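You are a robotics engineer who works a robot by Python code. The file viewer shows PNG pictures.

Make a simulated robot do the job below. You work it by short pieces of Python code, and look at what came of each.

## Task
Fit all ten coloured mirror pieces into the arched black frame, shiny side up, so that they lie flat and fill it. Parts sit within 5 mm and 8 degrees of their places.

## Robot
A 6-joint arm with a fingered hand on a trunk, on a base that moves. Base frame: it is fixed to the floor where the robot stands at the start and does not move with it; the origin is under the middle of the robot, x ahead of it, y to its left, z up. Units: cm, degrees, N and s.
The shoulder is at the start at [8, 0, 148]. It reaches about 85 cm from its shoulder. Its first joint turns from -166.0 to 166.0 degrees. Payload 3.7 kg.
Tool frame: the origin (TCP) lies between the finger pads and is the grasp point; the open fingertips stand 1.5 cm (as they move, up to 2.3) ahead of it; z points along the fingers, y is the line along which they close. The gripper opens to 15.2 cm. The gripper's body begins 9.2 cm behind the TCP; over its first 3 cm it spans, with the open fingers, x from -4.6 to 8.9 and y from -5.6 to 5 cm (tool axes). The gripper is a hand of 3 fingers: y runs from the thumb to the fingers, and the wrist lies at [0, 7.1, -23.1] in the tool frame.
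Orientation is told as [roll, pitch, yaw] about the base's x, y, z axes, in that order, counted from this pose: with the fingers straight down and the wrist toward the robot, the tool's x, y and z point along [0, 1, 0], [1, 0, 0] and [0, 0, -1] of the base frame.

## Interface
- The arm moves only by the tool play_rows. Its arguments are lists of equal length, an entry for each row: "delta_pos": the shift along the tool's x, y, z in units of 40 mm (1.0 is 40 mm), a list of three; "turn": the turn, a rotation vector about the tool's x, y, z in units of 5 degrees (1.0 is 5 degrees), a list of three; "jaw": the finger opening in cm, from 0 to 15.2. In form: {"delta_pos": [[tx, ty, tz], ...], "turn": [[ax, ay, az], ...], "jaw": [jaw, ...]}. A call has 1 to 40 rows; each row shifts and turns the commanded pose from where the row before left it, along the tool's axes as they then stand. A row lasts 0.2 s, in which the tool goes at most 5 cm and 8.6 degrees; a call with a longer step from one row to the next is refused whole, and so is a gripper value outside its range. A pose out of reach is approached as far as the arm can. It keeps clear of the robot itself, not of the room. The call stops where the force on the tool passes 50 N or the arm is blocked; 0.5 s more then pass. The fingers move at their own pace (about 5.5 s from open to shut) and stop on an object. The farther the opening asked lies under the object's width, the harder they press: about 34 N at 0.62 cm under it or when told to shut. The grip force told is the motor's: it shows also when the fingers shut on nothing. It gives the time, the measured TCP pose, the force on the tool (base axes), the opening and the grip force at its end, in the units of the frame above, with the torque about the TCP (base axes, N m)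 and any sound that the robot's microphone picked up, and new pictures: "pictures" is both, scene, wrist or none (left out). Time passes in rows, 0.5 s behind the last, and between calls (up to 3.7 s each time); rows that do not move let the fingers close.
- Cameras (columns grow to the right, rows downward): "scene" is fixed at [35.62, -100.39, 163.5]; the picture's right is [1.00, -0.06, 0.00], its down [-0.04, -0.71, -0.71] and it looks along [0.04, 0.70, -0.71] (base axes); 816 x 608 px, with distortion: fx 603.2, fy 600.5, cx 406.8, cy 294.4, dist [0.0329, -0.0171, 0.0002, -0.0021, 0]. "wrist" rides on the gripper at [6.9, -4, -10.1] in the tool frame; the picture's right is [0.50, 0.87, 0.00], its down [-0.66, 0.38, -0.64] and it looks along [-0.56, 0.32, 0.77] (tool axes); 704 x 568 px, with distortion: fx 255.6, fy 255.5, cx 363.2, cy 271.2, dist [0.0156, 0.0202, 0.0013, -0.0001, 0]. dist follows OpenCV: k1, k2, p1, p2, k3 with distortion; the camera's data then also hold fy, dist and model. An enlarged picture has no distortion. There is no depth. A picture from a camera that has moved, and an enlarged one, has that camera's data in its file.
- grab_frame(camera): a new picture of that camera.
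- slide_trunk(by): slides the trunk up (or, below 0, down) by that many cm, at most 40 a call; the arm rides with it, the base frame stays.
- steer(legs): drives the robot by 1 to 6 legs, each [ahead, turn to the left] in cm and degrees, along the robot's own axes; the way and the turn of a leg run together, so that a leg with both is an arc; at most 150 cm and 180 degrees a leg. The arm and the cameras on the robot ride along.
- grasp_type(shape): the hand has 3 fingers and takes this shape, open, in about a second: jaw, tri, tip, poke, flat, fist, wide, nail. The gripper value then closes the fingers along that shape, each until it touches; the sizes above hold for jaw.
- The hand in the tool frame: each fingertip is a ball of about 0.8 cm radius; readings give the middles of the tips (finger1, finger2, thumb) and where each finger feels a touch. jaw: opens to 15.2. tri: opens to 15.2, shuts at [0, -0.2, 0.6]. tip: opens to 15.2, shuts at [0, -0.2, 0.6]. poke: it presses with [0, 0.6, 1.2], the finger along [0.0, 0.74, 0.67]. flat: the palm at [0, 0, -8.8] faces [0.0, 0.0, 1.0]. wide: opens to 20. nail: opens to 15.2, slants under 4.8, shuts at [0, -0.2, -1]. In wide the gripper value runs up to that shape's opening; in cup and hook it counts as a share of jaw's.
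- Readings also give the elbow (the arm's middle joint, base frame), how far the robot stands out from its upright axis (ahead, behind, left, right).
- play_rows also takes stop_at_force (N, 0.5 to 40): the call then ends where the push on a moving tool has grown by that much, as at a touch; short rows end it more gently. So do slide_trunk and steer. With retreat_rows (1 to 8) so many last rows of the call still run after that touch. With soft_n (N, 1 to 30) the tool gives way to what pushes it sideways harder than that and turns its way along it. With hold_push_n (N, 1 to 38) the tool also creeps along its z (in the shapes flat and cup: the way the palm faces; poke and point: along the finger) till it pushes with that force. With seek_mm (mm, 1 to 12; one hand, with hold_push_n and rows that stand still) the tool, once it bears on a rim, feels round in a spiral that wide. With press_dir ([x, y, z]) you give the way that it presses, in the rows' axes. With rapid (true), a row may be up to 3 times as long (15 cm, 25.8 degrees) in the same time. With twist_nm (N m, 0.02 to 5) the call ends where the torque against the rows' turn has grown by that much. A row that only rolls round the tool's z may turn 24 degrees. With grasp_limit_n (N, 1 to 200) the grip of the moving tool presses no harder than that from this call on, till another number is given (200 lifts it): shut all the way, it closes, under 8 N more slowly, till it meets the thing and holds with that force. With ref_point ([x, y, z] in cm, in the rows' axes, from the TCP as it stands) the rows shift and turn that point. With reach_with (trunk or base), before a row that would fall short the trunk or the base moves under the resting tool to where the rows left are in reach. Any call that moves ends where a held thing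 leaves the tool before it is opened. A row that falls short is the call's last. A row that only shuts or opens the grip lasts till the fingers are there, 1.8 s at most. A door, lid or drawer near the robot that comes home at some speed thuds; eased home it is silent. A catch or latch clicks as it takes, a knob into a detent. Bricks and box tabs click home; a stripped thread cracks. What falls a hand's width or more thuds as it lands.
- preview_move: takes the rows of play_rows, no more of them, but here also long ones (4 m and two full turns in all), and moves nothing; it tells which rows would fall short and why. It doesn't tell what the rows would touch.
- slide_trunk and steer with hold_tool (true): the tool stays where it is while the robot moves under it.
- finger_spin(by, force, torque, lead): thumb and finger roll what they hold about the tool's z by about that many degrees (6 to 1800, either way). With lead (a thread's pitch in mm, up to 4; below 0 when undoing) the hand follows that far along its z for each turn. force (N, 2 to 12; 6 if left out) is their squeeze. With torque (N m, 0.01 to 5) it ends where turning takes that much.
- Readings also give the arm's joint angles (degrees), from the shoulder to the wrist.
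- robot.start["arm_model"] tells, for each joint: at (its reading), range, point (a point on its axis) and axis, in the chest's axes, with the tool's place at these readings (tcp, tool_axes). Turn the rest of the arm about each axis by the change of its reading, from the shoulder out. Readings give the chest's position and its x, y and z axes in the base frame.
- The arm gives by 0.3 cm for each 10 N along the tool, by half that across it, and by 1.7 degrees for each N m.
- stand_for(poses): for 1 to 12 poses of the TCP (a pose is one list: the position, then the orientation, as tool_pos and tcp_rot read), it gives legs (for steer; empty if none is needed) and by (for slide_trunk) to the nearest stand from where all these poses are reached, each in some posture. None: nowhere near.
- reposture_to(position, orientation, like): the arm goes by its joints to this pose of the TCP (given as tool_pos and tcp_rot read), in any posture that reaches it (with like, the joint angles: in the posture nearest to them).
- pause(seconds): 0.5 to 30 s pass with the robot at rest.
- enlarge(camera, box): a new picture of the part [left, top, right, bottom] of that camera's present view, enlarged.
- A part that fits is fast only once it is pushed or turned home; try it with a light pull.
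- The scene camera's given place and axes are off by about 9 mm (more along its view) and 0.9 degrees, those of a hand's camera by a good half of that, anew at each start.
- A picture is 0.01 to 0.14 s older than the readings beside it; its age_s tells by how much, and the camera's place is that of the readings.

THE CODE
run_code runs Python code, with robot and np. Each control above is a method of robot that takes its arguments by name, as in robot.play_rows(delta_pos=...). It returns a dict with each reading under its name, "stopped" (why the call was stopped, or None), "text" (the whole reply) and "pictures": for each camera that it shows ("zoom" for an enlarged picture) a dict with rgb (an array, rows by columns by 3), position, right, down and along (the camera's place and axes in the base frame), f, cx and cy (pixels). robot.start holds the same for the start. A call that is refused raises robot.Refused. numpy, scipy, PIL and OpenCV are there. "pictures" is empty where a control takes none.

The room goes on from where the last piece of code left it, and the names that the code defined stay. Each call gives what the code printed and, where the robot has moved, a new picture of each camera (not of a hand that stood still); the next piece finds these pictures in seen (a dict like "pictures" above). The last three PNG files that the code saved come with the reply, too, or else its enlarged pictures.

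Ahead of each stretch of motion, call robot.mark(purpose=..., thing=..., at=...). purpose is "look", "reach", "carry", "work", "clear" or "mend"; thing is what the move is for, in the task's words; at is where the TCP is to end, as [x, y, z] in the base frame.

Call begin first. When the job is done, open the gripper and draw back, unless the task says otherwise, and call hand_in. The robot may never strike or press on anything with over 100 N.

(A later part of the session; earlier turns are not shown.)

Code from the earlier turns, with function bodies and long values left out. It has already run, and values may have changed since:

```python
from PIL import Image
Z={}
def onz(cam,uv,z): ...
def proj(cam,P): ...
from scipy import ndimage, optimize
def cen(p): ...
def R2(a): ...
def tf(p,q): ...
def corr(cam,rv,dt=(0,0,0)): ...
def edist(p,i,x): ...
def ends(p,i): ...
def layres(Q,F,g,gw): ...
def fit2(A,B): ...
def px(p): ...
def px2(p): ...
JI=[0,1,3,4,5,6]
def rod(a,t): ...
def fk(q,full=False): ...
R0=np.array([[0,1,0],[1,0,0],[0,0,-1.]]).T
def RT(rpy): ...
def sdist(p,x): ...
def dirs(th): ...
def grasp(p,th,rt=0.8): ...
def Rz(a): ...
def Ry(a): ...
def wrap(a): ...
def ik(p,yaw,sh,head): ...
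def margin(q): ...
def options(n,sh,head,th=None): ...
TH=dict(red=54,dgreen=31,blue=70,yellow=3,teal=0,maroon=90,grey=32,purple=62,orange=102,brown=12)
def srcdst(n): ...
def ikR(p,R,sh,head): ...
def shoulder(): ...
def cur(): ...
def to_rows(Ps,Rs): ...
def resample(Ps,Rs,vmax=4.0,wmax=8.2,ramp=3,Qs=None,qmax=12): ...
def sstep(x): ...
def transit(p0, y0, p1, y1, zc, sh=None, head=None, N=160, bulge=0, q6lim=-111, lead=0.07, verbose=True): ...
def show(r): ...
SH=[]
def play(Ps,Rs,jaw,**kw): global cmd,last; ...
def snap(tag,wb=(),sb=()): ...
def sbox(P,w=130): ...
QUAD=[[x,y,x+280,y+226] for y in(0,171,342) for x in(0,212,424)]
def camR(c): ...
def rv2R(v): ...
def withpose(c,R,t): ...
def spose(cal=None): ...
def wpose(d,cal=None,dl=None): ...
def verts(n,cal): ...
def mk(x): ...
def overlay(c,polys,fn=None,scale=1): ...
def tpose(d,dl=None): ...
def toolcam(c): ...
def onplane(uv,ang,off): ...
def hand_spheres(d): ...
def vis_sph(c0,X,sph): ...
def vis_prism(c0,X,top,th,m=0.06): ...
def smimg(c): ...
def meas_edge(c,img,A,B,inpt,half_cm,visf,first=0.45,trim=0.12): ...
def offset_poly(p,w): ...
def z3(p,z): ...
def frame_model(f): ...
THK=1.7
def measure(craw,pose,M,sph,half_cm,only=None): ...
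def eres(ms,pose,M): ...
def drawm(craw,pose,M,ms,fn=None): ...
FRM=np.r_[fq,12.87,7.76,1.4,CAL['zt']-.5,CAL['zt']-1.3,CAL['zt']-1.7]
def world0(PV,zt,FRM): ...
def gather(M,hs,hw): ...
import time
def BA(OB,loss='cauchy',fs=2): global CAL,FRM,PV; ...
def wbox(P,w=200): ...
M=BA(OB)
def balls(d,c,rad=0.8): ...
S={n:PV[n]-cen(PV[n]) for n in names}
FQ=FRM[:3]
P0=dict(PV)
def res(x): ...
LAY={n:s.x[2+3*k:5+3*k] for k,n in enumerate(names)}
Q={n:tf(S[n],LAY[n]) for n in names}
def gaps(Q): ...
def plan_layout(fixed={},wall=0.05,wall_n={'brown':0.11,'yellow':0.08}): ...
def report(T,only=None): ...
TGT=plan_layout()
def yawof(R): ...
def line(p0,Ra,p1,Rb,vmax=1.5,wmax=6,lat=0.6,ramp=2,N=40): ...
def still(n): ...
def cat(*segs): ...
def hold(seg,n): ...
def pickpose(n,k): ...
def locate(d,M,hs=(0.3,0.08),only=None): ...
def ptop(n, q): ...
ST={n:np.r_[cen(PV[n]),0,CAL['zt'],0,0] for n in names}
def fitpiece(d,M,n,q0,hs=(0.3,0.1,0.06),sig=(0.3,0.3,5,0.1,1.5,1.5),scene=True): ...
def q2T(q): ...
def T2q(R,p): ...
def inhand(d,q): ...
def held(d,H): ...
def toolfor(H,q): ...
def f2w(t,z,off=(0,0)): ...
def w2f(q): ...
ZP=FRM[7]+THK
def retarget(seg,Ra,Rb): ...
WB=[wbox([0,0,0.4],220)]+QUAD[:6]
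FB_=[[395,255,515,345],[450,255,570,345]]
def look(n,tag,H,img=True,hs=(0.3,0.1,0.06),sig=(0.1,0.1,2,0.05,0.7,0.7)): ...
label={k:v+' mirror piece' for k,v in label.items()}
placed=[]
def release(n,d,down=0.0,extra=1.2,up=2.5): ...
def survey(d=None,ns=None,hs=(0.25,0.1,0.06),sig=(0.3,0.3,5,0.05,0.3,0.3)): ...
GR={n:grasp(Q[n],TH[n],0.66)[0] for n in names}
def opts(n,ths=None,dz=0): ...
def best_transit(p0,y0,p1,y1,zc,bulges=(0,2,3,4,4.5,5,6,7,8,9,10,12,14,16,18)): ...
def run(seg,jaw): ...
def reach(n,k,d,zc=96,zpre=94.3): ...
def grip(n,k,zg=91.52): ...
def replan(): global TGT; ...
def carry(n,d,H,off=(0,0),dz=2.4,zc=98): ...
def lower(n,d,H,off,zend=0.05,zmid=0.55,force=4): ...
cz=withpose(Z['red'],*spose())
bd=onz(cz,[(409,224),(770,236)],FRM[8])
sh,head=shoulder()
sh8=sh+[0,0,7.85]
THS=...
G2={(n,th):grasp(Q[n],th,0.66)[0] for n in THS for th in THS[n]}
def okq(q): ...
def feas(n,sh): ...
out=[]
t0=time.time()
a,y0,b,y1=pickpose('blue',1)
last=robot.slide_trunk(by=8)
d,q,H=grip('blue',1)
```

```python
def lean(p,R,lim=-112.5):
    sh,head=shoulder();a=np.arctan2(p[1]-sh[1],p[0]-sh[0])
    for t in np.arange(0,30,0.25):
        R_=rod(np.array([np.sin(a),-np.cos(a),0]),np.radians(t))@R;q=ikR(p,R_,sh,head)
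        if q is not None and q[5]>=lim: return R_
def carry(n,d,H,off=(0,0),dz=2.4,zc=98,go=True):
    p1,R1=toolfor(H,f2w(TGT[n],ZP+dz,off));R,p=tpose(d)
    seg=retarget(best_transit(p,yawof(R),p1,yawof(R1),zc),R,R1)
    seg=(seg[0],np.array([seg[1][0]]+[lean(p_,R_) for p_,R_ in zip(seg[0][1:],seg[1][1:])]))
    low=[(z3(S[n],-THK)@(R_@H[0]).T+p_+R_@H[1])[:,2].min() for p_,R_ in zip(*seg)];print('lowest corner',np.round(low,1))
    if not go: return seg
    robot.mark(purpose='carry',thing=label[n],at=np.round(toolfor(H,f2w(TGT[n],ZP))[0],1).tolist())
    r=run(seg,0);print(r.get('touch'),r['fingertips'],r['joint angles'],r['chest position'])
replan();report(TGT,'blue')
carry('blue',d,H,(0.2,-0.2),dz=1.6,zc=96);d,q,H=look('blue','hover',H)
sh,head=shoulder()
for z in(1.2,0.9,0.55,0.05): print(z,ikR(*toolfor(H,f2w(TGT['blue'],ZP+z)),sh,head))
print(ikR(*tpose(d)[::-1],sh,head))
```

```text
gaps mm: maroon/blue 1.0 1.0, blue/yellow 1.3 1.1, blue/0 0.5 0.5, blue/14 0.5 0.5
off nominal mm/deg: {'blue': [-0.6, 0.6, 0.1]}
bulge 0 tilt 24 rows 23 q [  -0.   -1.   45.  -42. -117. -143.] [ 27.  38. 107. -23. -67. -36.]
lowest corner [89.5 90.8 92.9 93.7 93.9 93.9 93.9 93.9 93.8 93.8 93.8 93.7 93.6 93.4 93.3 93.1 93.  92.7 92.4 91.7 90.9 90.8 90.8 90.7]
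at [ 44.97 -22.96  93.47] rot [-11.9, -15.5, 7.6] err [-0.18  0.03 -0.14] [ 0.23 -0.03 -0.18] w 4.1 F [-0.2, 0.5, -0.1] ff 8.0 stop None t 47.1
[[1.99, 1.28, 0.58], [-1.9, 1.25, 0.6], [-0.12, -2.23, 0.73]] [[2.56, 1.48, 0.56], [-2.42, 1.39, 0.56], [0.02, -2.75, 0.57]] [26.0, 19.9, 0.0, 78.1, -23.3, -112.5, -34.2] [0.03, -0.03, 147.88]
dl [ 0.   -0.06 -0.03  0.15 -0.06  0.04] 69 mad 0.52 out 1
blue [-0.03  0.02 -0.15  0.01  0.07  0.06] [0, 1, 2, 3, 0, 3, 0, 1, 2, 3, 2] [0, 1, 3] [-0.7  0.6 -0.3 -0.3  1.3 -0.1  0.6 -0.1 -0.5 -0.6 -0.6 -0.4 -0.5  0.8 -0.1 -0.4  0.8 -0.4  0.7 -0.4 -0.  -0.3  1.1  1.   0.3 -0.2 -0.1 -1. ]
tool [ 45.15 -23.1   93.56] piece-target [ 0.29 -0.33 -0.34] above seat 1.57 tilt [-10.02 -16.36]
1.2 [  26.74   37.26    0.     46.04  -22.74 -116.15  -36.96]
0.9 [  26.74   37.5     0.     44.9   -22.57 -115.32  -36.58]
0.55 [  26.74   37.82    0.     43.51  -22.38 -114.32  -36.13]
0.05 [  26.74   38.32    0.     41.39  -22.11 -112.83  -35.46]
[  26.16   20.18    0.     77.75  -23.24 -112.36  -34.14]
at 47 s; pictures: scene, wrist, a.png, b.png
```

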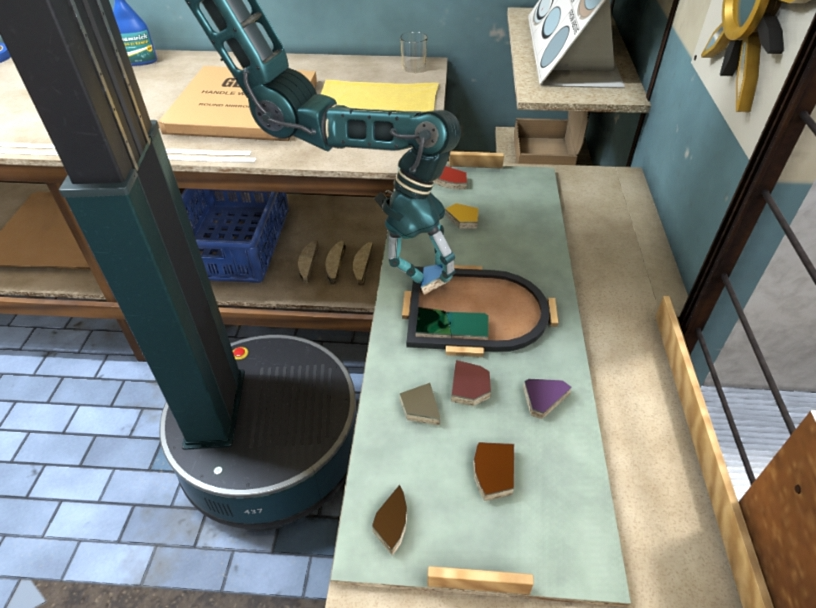

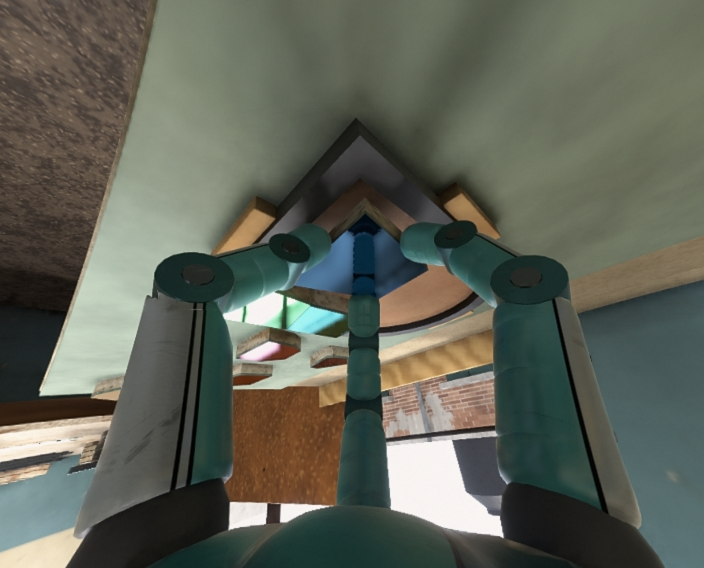

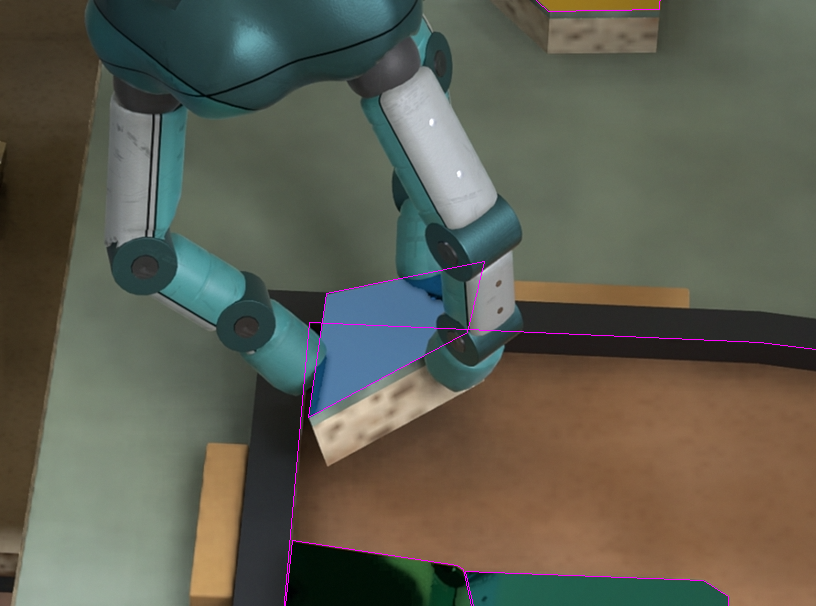

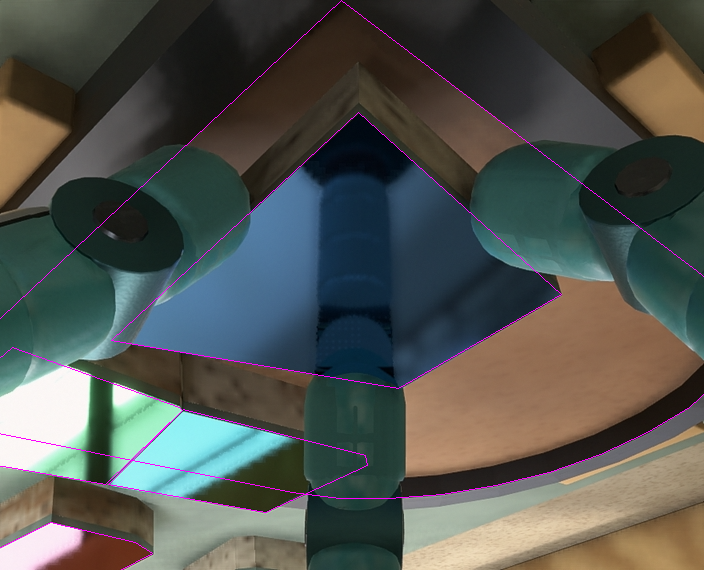

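```python
tips=np.array(last['fingertips'])
def chk(p,R,n,H):
    B=z3(S[n],-THK)@(R@H[0]).T+p+R@H[1];T=z3(S[n],-0.8)@(R@H[0]).T+p+R@H[1]
    g=min(-sdist(M['Fi'][:,:2],v[:2])[0] for v in np.r_[B,T]);ft=tips@R.T+p
    return ikR(p,R,sh,head)[5],B[:,2].min()-FRM[7],g,ft[:,2].min()-0.75-FRM[6]
R,p=tpose(d)
qa=f2w(TGT['blue'],ZP+0.5,(0.3,-0.28));pa,Ra=toolfor(H,qa);pb,Rb=toolfor(H,f2w(TGT['blue'],ZP+0.06))
seg=cat(line(p,R,pa,Ra,vmax=0.3,wmax=3.5,ramp=2,lat=0),line(pa,Ra,pb,Rb,vmax=0.26,ramp=1,lat=0))
for p_,R_ in zip(*seg): print(np.array(chk(p_,R_,'blue',H)))
dp,tn=to_rows(*seg);print(robot.preview_move(delta_pos=dp,turn=tn,jaw=[0]*len(dp))['text'])
```

```text
[-112.36    0.74    0.47    0.76]
[-113.06    0.71    0.46    0.73]
[-114.22    0.65    0.44    0.66]
[-115.01    0.6     0.42    0.59]
[-115.36    0.57    0.39    0.52]
[-115.13    0.53    0.37    0.46]
[-114.06    0.51    0.34    0.4 ]
[-113.01    0.5     0.33    0.37]
[-112.96    0.35    0.23    0.23]
[-112.91    0.21    0.14    0.08]
[-112.86    0.06    0.05   -0.07]
every row is in reach
fingertips at the last pose, as now bent (base frame): [[46.0, -20.0, 91.4], [46.5, -24.8, 91.4], [42.0, -22.9, 91.4]]
at 47 s; pictures: scene, wrist
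```

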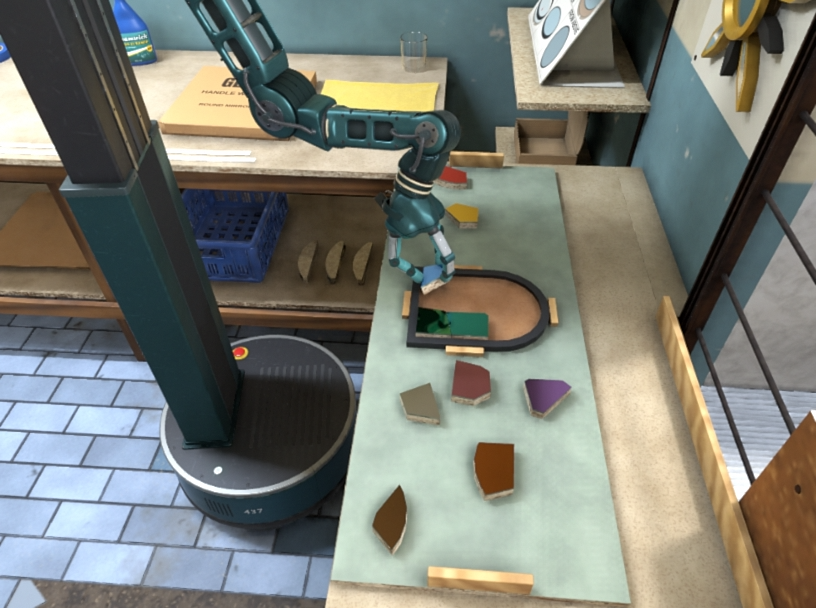

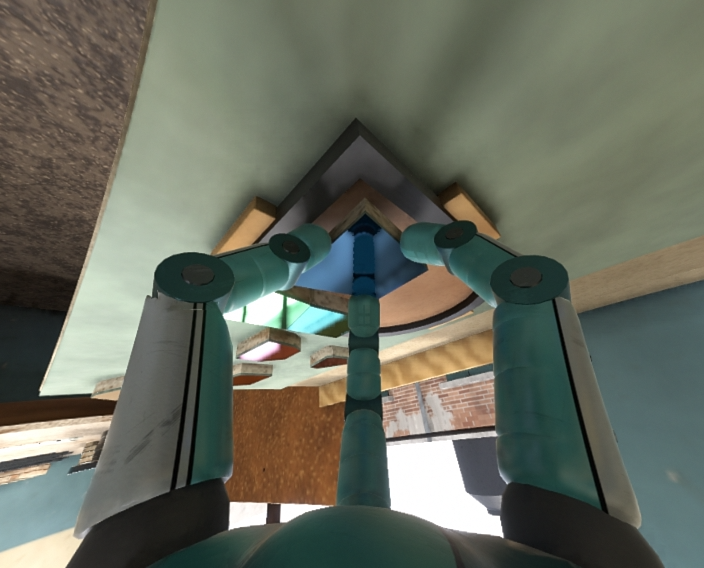

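```python
pa,Ra=toolfor(H,f2w(TGT['blue'],ZP+0.42,(0.5,-0.45)))
seg=line(p,R,pa,Ra,vmax=0.3,wmax=3.0,ramp=2,lat=0)
print(np.array([chk(p_,R_,'blue',H) for p_,R_ in zip(*seg)]).min(0))
r=play(*seg,jaw=0,stop_at_force=5)
d,q,H=look('blue','mid',H,img=False)
assert r['stopped'] is None and abs(q[4:]).max()<2 and q[3]-ZP<0.7
R,p=tpose(d);pb,Rb=toolfor(H,f2w(TGT['blue'],ZP+0.07))
r=play(*line(p,R,pb,Rb,vmax=0.3,ramp=1,lat=0.9),jaw=0,stop_at_force=4)
d,q,H=look('blue','low',H);T={m:w2f(ST[m]) for m in placed};T['blue']=w2f(q);report(T,'blue')
```

```text
[-114.95    0.42    0.47    0.29]
at [ 45.27 -23.21  92.47] rot [-0.1, -0.5, 6.1] err [-0.17  0.09  0.06] [-0.02 -0.08 -0.2 ] w 4.1 F [0.0, 1.0, 0.9] ff 8.1 stop None t 49.1
dl [ 0.3   0.3  -0.11  0.08  0.16  0.14] 30 mad 1.20 out 2
blue [ 0.09 -0.14 -0.47 -0.2  -1.79 -1.79] [0, 1, 2, 3, 0, 3, 0, 1, 2, 3, 2] [0, 3] [-0.2  0.9  1.4 -2.3  0.1  1.9  4.2 -0.8 -0.4 -0.3  0.6 -1.1 -0.   1.   1.3 -1.9  0.   1.5  3.6 -1.   1.   1.2  7.   0.8 -6.1 -2.1]
tool [ 45.32 -23.09  92.67] piece-target [ 0.46 -0.39 -0.66] above seat 0.48 tilt [-1.51 -1.62]
at [ 44.92 -22.73  91.97] rot [1.4, 0.9, 6.9] err [-0.01 -0.07 -0.29] [-0.47 -0.32  0.12] w 4.1 F [0.6, 0.6, -1.0] ff 8.1 stop None t 50.2
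dl [ 0.86 -0.06 -0.11 -0.1   0.12  0.3 ] 23 mad 2.50 out 9
blue [ 0.04 -0.06 -0.12 -0.1  -0.11 -1.01] [0, 1, 2, 3, 0, 3, 0, 1, 2, 3, 2] [0, 1, 3] [ 0.   1.3  4.9 -1.1  0.1  1.7  6.  -0.2 -0.1 -0.1  1.6 -0.7  0.1  1.7  3.9 -0.6  0.1  1.6  5.4 -0.3  0.9  1.2  8.   2.9  2.8  6.2 -8.3  1.1]
tool [ 44.93 -22.62  92.38] piece-target [ 0.04 -0.01 -0.25] above seat 0.09 tilt [ 0.23 -1.37]
gaps mm: blue/0 1.0 0.7, blue/14 0.7 0.6
off nominal mm/deg: {'blue': [-0.2, 0.4, -0.2]}
at 50 s; pictures: scene, wrist, a.png, b.png
```

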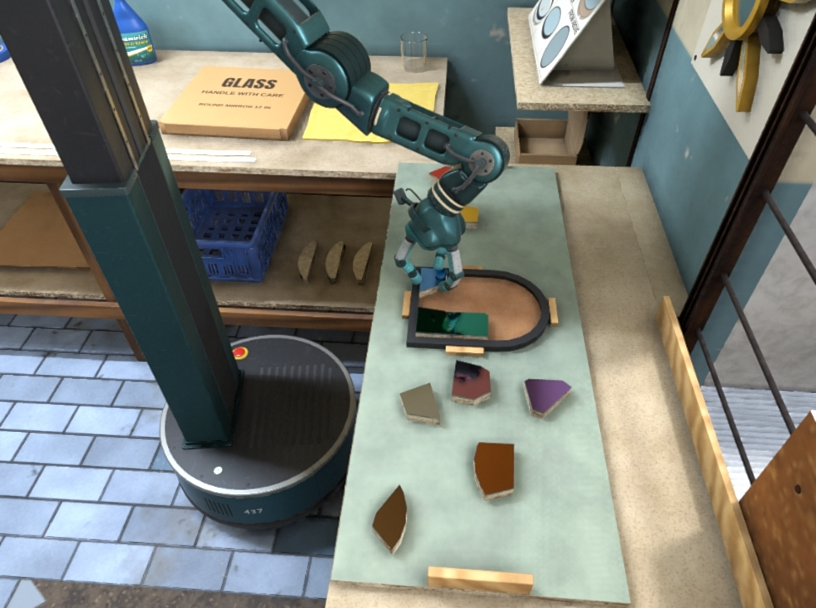

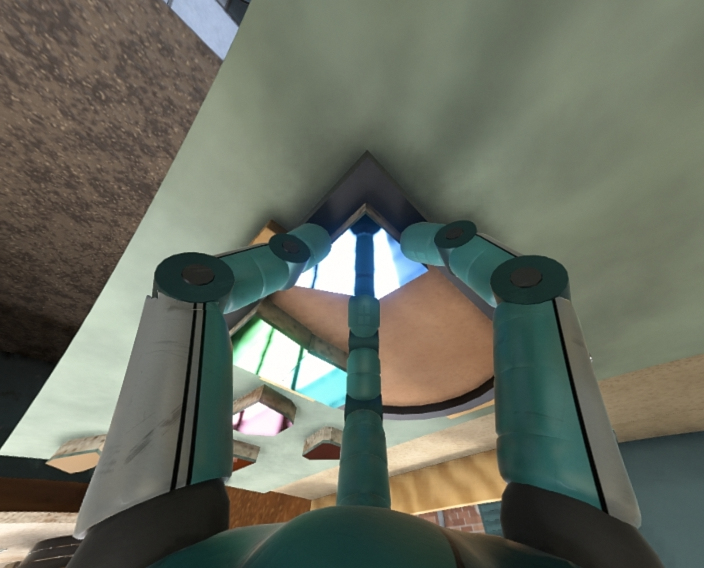

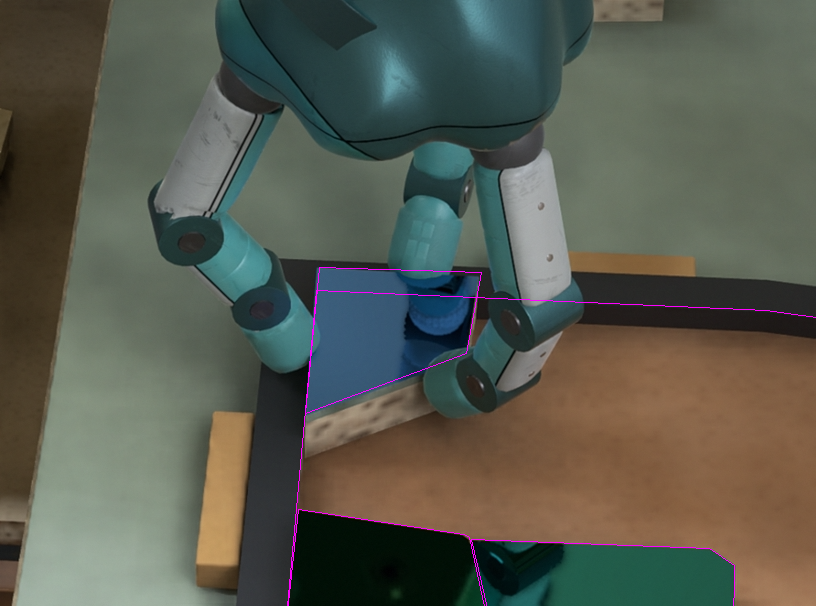

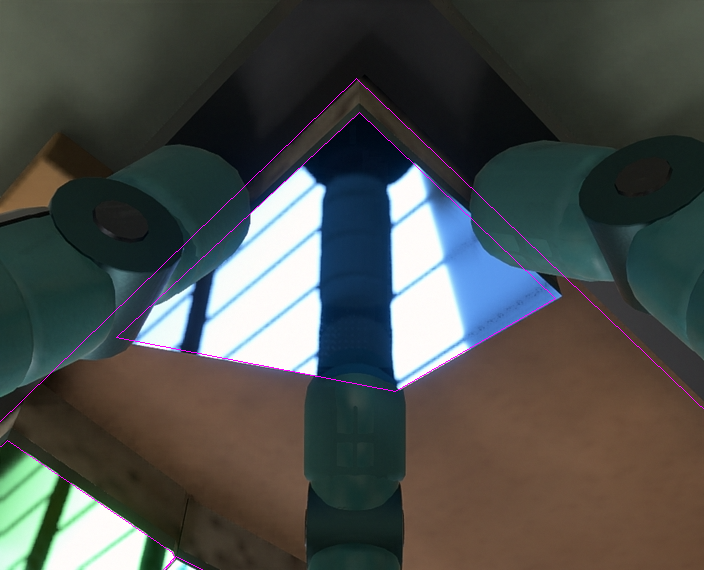

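```python
def framecheck(d):
    sp,cb=hand_spheres(d);cs=[robot.enlarge(camera='scene',box=b)['pictures']['zoom'] for b in([395,262,515,352],[450,265,570,355])]
    ms=sum([measure(c,spose(),M,np.r_[sp,cb],0.2,['Fi','Fb','Fo','Fm']) for c in cs],[])
    f=lambda x:eres(ms,spose(),frame_model(np.r_[FRM[:3]+x,FRM[3:]]))
    x=optimize.least_squares(f,np.zeros(3),loss='cauchy',f_scale=1.5).x;print('frame shift',np.round(x,3).tolist(),len(ms),'mad %.2f'%(1.48*np.median(abs(f(x)))));return x
framecheck(d)
d['dl']=np.zeros(6)
ims=[]
for c in d['wz']:
    ms=measure(c,wpose(d),M,hand_spheres(d)[0],0.3,[m for m in M if m!='blue'])
    print([(m['n'],m['i'],np.round(m['off'],2).tolist()) for m in ms]);ims.append(drawm(c,wpose(d),M,ms))
ims[2].save('a.png');ims[5].save('b.png')
```

```text
frame shift [-0.004, -0.022, 0.014] 34 mad 0.40
[('dgreen', 3, [0.09, 0.1]), ('Fi', 0, [-0.03, -0.04]), ('Fm', 14, [-0.12, -0.12])]
[]
[('Fi', 0, [-0.03, -0.04]), ('Fm', 0, [-0.02, -0.02]), ('Fm', 14, [-0.12, -0.13])]
[]
[('dgreen', 0, [-0.03, -0.03]), ('dgreen', 1, [0.04, 0.04]), ('dgreen', 3, [0.1, 0.1]), ('teal', 1, [-0.03, -0.02]), ('teal', 2, [-0.0, -0.0])]
[('dgreen', 0, [-0.03, -0.03]), ('dgreen', 1, [0.03, 0.07]), ('dgreen', 3, [0.09, 0.1]), ('teal', 0, [0.03, 0.02]), ('teal', 1, [-0.06, -0.02]), ('teal', 2, [-0.0, -0.03]), ('Fi', 0, [-0.03, -0.03]), ('Fm', 14, [-0.12, -0.12])]
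[('Fi', 14, [0.08, 0.09])]
at 50 s; pictures: a.png, b.png
```

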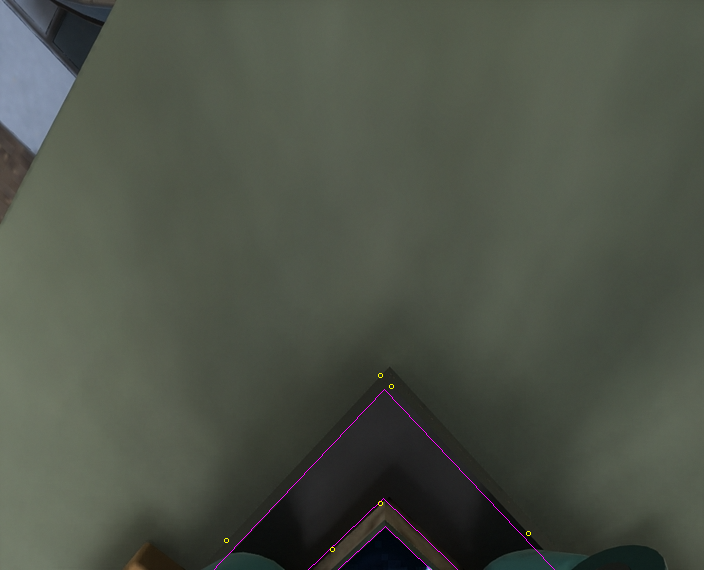

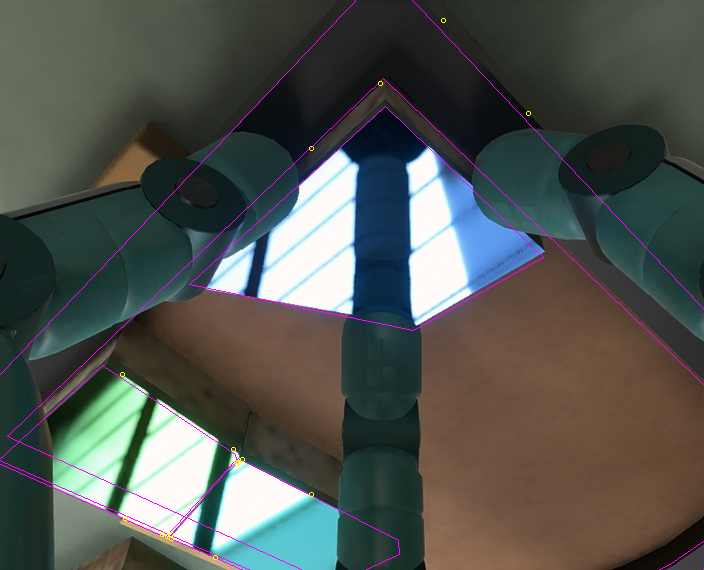

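```python
good=[s_ for s_ in SH if 'dl' in s_ and s_['tag'] not in('blue_mid','blue_low')]
E=np.array([tpose(s_)[1]-s_['p'] for s_ in good]);DL=np.array([s_['dl'] for s_ in good]);print(E.mean(0),E.std(0),DL.mean(0),DL.std(0))
PB=E.mean(0)
def eres2(ms,pose,M,mod):
    if not ms: return np.zeros(0)
    R,t=pose;A=np.array([M[m['n']][m['i']] for m in ms]);B=np.array([M[m['n']][(m['i']+1)%len(M[m['n']])] for m in ms])
    N=np.cross((A-t)@R,(B-t)@R);N/=np.linalg.norm(N,axis=1)[:,None]
    ry=np.array([m['ry'] for m in ms]);ry=ry/np.linalg.norm(ry,axis=2,keepdims=True);dep=np.linalg.norm((A+B)/2-t,axis=1)
    sig=np.hypot(0.4/np.array([m['f']*m['w'] for m in ms]),np.array([mod*(2 if m['n'] in('Fm','Fo') else 1) for m in ms])/dep)
    return (np.einsum('ijk,ik->ij',ry,N)/sig[:,None]).ravel()
def dedup(ms):
    o={}
    for m in ms:
        u=m['ry']/np.linalg.norm(m['ry'],axis=1,keepdims=True);m['len']=np.linalg.norm(u[0]-u[1]);k=(m['n'],m['i'])
        if k not in o or m['len']>o[k]['len']*1.05: o[k]=m
    return list(o.values())
def rob(r,fs=1.5): return np.sign(r)*fs*np.sqrt(np.log1p((r/fs)**2))
def solve(d,free={},hold_=None,hs=(0.25,0.12,0.07),verbose=True):
    # free: {name:(q0,sig)}; hold_: (name,H,sig in tool frame [rot3,pos3])
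    p0=tpose(d,np.zeros(6))[1];m0=np.r_[0,0,0,0.35*(d['p']+PB-p0)];s0=np.array([.1]*3+[.06]*3)
    fn=list(free);sig=np.concatenate([s0]+[free[n][1] for n in fn]+([hold_[2]] if hold_ else []));x=np.zeros(len(sig))
    def un(x):
        v=x*sig;dl=m0+v[:6];qs={n:free[n][0]+v[6+6*k:12+6*k] for k,n in enumerate(fn)};H=None
        if hold_:
            H=(rv2R(v[-6:-3])@hold_[1][0],hold_[1][1]+v[-3:]);R,p=tpose(d,dl);qs[hold_[0]]=T2q(R@H[0],p+R@H[1])
        return dl,qs,H
    for h in hs:
        d['dl'],qs,H=un(x);M.update({n:ptop(n,q) for n,q in qs.items()});sp,cb=hand_spheres(d)
        mw=dedup(sum([measure(c,wpose(d),M,sp,h) for c in d['wz']],[]))
        ms=dedup(sum([measure(c,spose(),M,np.r_[sp,cb],h,list(qs)) for c in d['sz']],[]))
        def raw(x):
            dl,qs,H=un(x);m=dict(M);m.update({n:ptop(n,q) for n,q in qs.items()})
            return np.r_[eres2(mw,wpose(d,None,dl),m,0.013),eres2(ms,spose(),m,0.010)]
        s=optimize.least_squares(lambda x:np.r_[rob(raw(x),3 if h>0.2 else 1.5),x],x);x=s.x
    d['dl'],qs,H=un(x);M.update({n:ptop(n,q) for n,q in qs.items()});r=raw(x);d['mw']=mw;d['ms']=ms;d['qs']=qs
    sd=np.sqrt(np.diag(np.linalg.inv(s.jac.T@s.jac)))*sig;d['sd']=sd
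    if verbose:
        print('dl',d['dl'],'sd',sd[3:6],'edges',len(mw),len(ms),'mad %.2f'%(1.48*np.median(abs(r))),'out',[('ws'[k>=len(mw)],m['n'],m['i']) for k,m in enumerate(mw+ms) if abs(r[2*k:2*k+2]).max()>3.5])
        if hold_: print(' slip',(x*sig)[-6:],[m['i'] for m in mw if m['n']==hold_[0]],[m['i'] for m in ms if m['n']==hold_[0]])
    return qs,H
def placed_free(s=0.03): return {n:(ST[n].copy(),np.array([s,s,s*12,0.01,0.08,0.08])) for n in placed}
def locate(d,M=None,only=None): solve(d)
def look(n,tag,H,img=True,sig=(0.25,0.25,0.5,0.04,0.04,0.025),ps=0.02):
    d=snap(n+'_'+tag,wb=WB,sb=[sbox(cur()[0],130)]+FB_);d['init']=False
    qs,H=solve(d,placed_free(ps),(n,H,np.array(sig)));q=qs[n]
    for m in placed: ST[m][:3]=qs[m][:3]
    e=w2f(q)-TGT[n];e[2]=wrap(e[2])
    print('tool',tpose(d)[1],'piece-target',e,'above seat %.2f'%(q[3]-ZP),'tilt',q[4:])
    if img:
        mm={m:M[m] for m in M if m[0]!='F' or m=='Fi'};drawm(d['sz'][0],spose(),mm,[],'a.png');drawm(d['wz'][0],wpose(d),mm,[],'b.png')
    return d,q,H
def survey(new=None,s=0.04):
    d=snap('survey',wb=WB,sb=FB_);d['init']=False;fr=placed_free(s)
    if new: q0=ST[new].copy();q0[3:]=[ZP,0,0];fr[new]=(q0,np.array([0.15,0.15,2,0.15,2,2]))
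    qs,_=solve(d,fr)
    if new:
        print(new,'height off %.2f'%(qs[new][3]-ZP),'tilt',qs[new][4:],'sd',d['sd'][6+6*list(fr).index(new):][:6])
        if abs(qs[new][3]-ZP)<0.08 and abs(qs[new][4:]).max()<1.3:
            q0=qs[new].copy();q0[3:]=[ZP,0,0];fr[new]=(q0,np.array([0.1,0.1,1,0.01,.08,.08]));qs,_=solve(d,fr,hs=(0.2,0.07),verbose=False)
        else: print('NOT FLAT?')
    for n in placed: ST[n]=np.r_[qs[n][:3],ZP,0,0]
    report({n:w2f(ST[n]) for n in placed});Image.fromarray(d['sz'][0]['rgb']).save('a.png');Image.fromarray(d['wz'][0]['rgb']).save('b.png');return d
dg=[s_ for s_ in SH if s_['tag']=='blue_grip'][0]
qs,_=solve(dg,{'blue':(ST['blue'],np.array([0.3,0.3,5,0.04,0.5,0.5]))});H=inhand(dg,qs['blue']);print(qs['blue']-ST['blue'],H[1])
d,q,H=look('blue','low',H,sig=(0.6,0.6,0.5,0.04,0.04,0.04));T={m:w2f(ST[m]) for m in placed};T['blue']=w2f(q);report(T)
```

```text
[ 0.09 -0.04  0.03] [0.06 0.09 0.07] [-0.01 -0.   -0.    0.02  0.01 -0.01] [0.08 0.08 0.05 0.06 0.07 0.05]
dl [-0.12  0.01 -0.05  0.13 -0.05 -0.05] sd [0.02 0.02 0.02] edges 10 4 mad 0.31 out []
[-0.11 -0.06  2.1   0.05 -0.41 -0.2 ] [-0.07 -0.12  0.35]
dl [ 0.02  0.01  0.05 -0.05 -0.11 -0.02] sd [0.01 0.01 0.02] edges 12 10 mad 0.33 out []
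 slip [-0.31  0.06  0.26  0.01 -0.02 -0.03] [0, 1, 2, 3] [0, 1, 3]
tool [ 44.98 -22.85  92.06] piece-target [-0.02 -0.08  0.38] above seat 0.07 tilt [1.23 1.07]
gaps mm: dgreen/teal 0.5 0.9, blue/0 0.2 0.5, dgreen/0 1.1 0.4, dgreen/1 0.8 0.1, teal/1 0.2 -0.1, blue/14 1.1 1.5
off nominal mm/deg: {'dgreen': [-0.4, -0.7, -0.8], 'teal': [-0.4, -1.0, -0.2], 'blue': [-0.8, -0.2, 0.4]}
at 50 s; pictures: a.png, b.png
```

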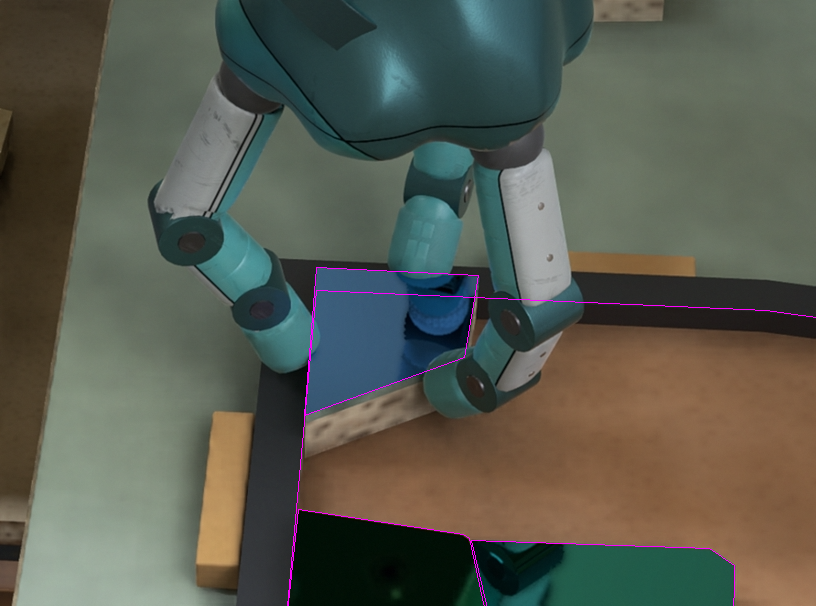

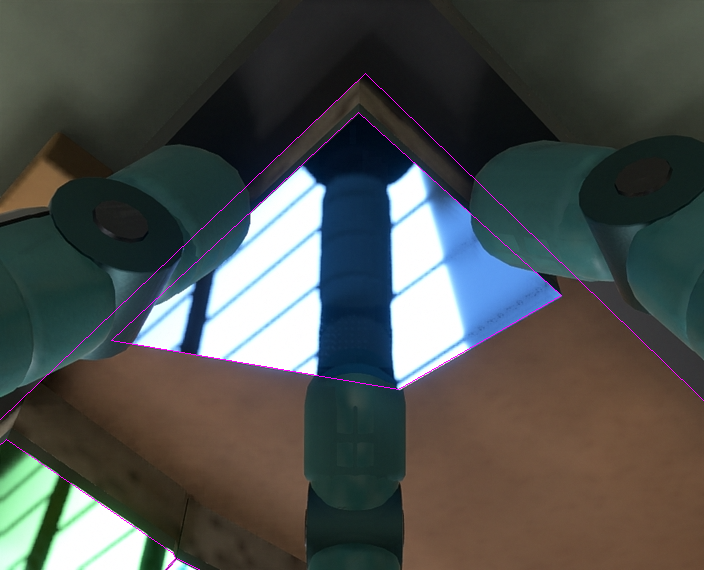

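```python
R,p=tpose(d);pb,Rb=toolfor(H,f2w(TGT['blue'],ZP+0.05,(0,0.01)))
out=np.r_[pb[:2]-sh[:2],0];out/=np.linalg.norm(out)
p2=pb+[0,0,0.6]+0.15*out;p3=pb+[0,0,1.3]+0.7*out;p4=pb+[0,0,2.6]+2.3*out
seg=(np.array([p,pb,pb,pb,pb,p2,p3,p4]),np.array([R]+[Rb]*6+[Rz(4)@Rb]))
print([round(ikR(p_,R_,sh,head)[5],1) for p_,R_ in zip(*seg)],ikR(p4,seg[1][-1],sh,head))
J=[0,0,6.7,6.7,6.7,6.7,6.7];dp,tn=to_rows(*seg);t=robot.preview_move(delta_pos=dp,turn=tn,jaw=J)['text'];print(t)
assert t.startswith('every row')
robot.mark(purpose='clear',thing=label['blue'],at=np.round(p4,1).tolist())
r=play(*seg,jaw=J)
ST['blue']=f2w(TGT['blue'],ZP);placed.append('blue');d=survey('blue')
```

```text
[np.float64(-111.2), np.float64(-112.6), np.float64(-112.6), np.float64(-112.6), np.float64(-112.6), np.float64(-114.0), np.float64(-114.4), np.float64(-112.6)] [  26.4    43.28    0.     37.33  -24.57 -112.57  -39.7 ]
every row is in reach
fingertips at the last pose, as now bent (base frame): [[47.9, -21.1, 94.0], [48.7, -25.9, 94.0], [44.1, -24.3, 94.0]]
at [ 46.75 -23.86  94.67] rot [0.4, 0.2, 10.7] err [-0.21  0.1   0.03] [0.33 0.24 0.28] w 6.78 F [0.6, -1.0, -0.1] ff 0.1 stop None t 53.1
dl [-0.02 -0.01 -0.16 -0.   -0.05  0.09] sd [0.02 0.01 0.02] edges 30 11 mad 0.26 out [('w', 'teal', 1)]
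blue height off -0.01 tilt [0.14 0.11] sd [0.01 0.02 0.21 0.02 0.27 0.33]
gaps mm: dgreen/teal 0.6 1.0, blue/0 0.1 0.6, dgreen/0 0.9 0.3, dgreen/1 0.6 0.0, teal/1 0.0 -0.2, blue/14 0.7 1.2
off nominal mm/deg: {'dgreen': [-0.5, -0.7, -0.7], 'teal': [-0.5, -1.1, -0.1], 'blue': [-0.8, 0.1, 0.6]}
at 53 s; pictures: scene, wrist, a.png, b.png
```

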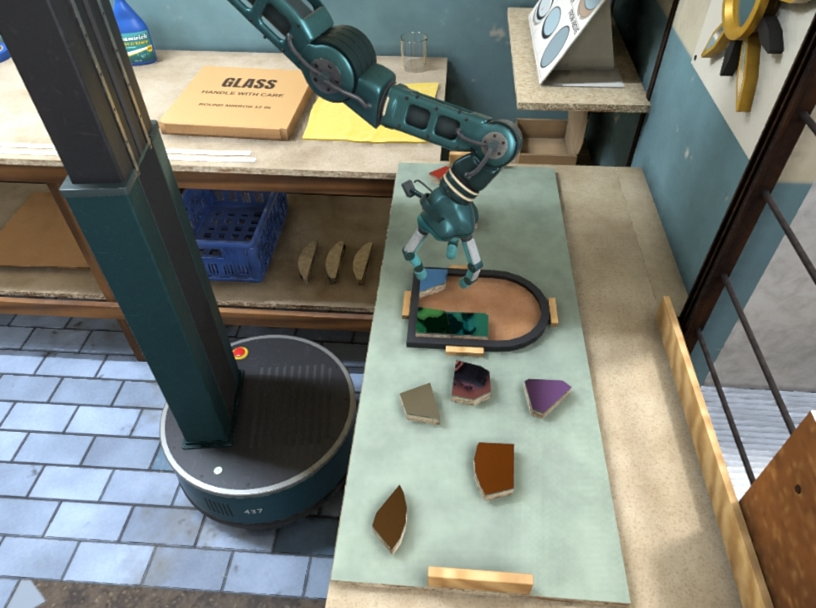

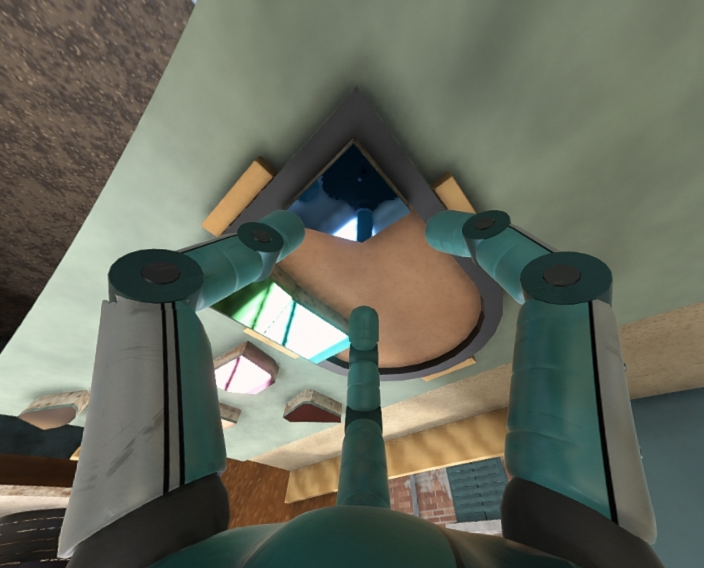

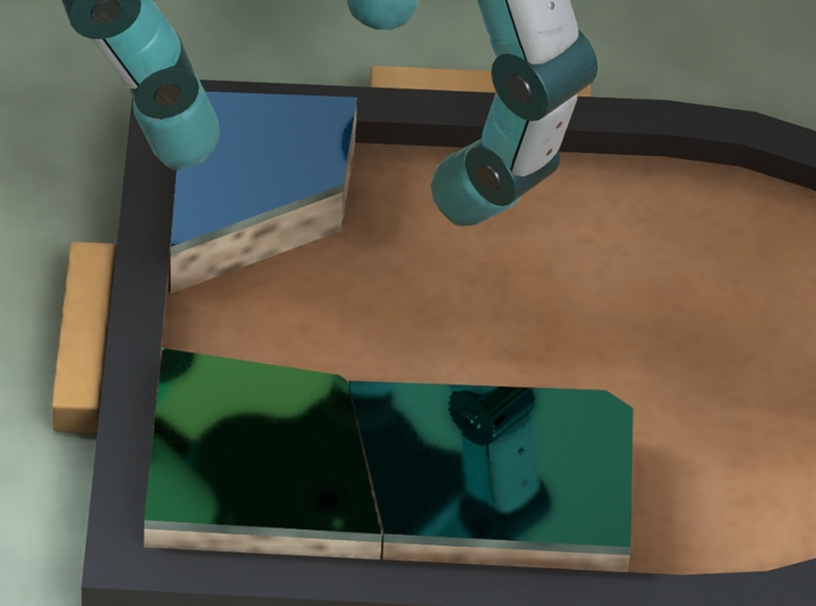

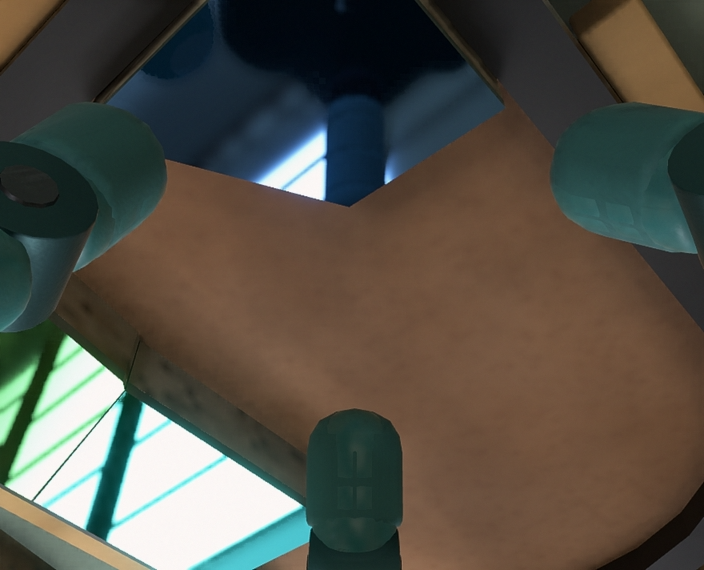

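```python
def setth(n,th): TH[n]=th;GR[n]=grasp(Q[n],th,0.66)[0]
def grip(n,k,zg=91.54):
    a,y0,b,y1=pickpose(n,k);w=2*(GR[n][2]-0.8)+1.6
    d=snap(n+'_pre',wb=[wbox([0,0,3],220)]+QUAD[:6],sb=[]);d['init']=False;solve(d);R,p=tpose(d)
    assert abs(d['dl'][3:]).max()<0.35 and np.linalg.norm(p[:2]-a)<1.5
    seg=hold(line(p,R,np.r_[a,zg],Rz(y0)@R0,vmax=1.2),3);nr=len(seg[0])-1
    r=play(*seg,jaw=[w]*(nr-1)+[0]);print(r.get('touch'),r['fingertips'])
    d=snap(n+'_grip',wb=WB,sb=[sbox(cur()[0],130)]);d['init']=False
    qs,_=solve(d,{n:(ST[n],np.array([0.2,0.2,3,0.04,0.5,0.5]))},hs=(0.35,0.2,0.1,0.07));q=qs[n];H=inhand(d,q)
    print('tool off',tpose(d)[1]-np.r_[a,zg],'moved',q-ST[n],'in hand',H[1])
    mm={n:M[n]};drawm(d['sz'][0],spose(),mm,[],'a.png');drawm(d['wz'][0],wpose(d),mm,[],'b.png')
    return d,q,H
setth('yellow',3)
reach('yellow',2,d,zc=95.3);d,q,H=grip('yellow',2)
def scene_survey(d,upd=True):
    global FRM
    x=framecheck(d)
    if upd: FRM=FRM.copy();FRM[:3]+=x;M.update(frame_model(FRM))
    sp,cb=hand_spheres(d);cs=[robot.enlarge(camera='scene',box=b)['pictures']['zoom'] for b in FB_]
    for n in placed:
        q0=ST[n].copy();x=np.zeros(3)
        for h in(0.15,0.06):
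            ms=dedup(sum([measure(c,spose(),M,np.r_[sp,cb],h,[n]) for c in cs],[]))
            f=lambda x:np.r_[rob(eres2(ms,spose(),{n:ptop(n,q0+np.r_[x,0,0,0])},0.008)),x/np.array([0.05,0.05,0.8])]
            x=optimize.least_squares(f,x,x_scale=0.1).x;M[n]=ptop(n,q0+np.r_[x,0,0,0])
        print(n,x,[m['i'] for m in ms],np.round(abs(f(x)).max(),1))
        if upd: ST[n][:3]+=x
        M[n]=ptop(n,ST[n])
    report({n:w2f(ST[n]) for n in placed});return cs
cs=scene_survey(d)
```

```text
bulge 0 tilt 18 rows 23 q [   0.   16.   37.  -40. -115. -147.] [ 26.  44.  85. -21. -66. -39.]
at [53.12 -3.47 94.15] rot [0.0, 0.2, 149.9] err [-0.17  0.22 -0.15] [-0.1  -0.17  0.08] w 6.78 F [-0.3, 0.4, -0.2] ff 0.1 stop None t 58.1
dl [ 0.23  0.08 -0.21  0.11  0.01  0.13] sd [0.01 0.02 0.03] edges 8 0 mad 0.93 out []
at [53.11 -3.53 91.45] rot [0.0, 0.1, 149.8] err [-0.18  0.16 -0.09] [-0.05 -0.09 -0.02] w 5.03 F [0.1, -0.3, -0.6] ff 8.2 stop None t 60.7
[[2.43, 1.35, 0.62], [-2.06, 1.5, 0.6], [0.17, -2.62, 0.55]] [[2.92, 1.69, 0.65], [-2.73, 1.51, 0.57], [-0.02, -3.17, 0.58]]
dl [ 0.    0.01  0.01  0.02  0.06 -0.01] sd [0.02 0.04 0.03] edges 6 5 mad 0.35 out []
tool off [-0.07  0.07 -0.09] moved [-0.21 -0.12  0.64  0.02 -0.05 -0.09] in hand [0.38 0.35 0.27]
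frame shift [-0.003, -0.022, 0.016] 34 mad 0.39
dgreen [-0.   -0.01  0.15] [0, 1, 3, 4] 2.0
teal [-0.   -0.01  0.01] [0, 2, 3, 4] 0.5
blue [ 0.02 -0.01  0.12] [0, 1, 3] 1.3
gaps mm: dgreen/teal 0.6 0.9, blue/0 0.3 0.9, dgreen/0 0.8 0.3, dgreen/1 0.7 0.3, teal/1 0.1 -0.1, blue/14 0.5 1.0
off nominal mm/deg: {'dgreen': [-0.6, -0.6, -0.5], 'teal': [-0.5, -1.0, -0.1], 'blue': [-0.6, 0.3, 0.7]}
at 61 s; pictures: scene, wrist, a.png, b.png
```

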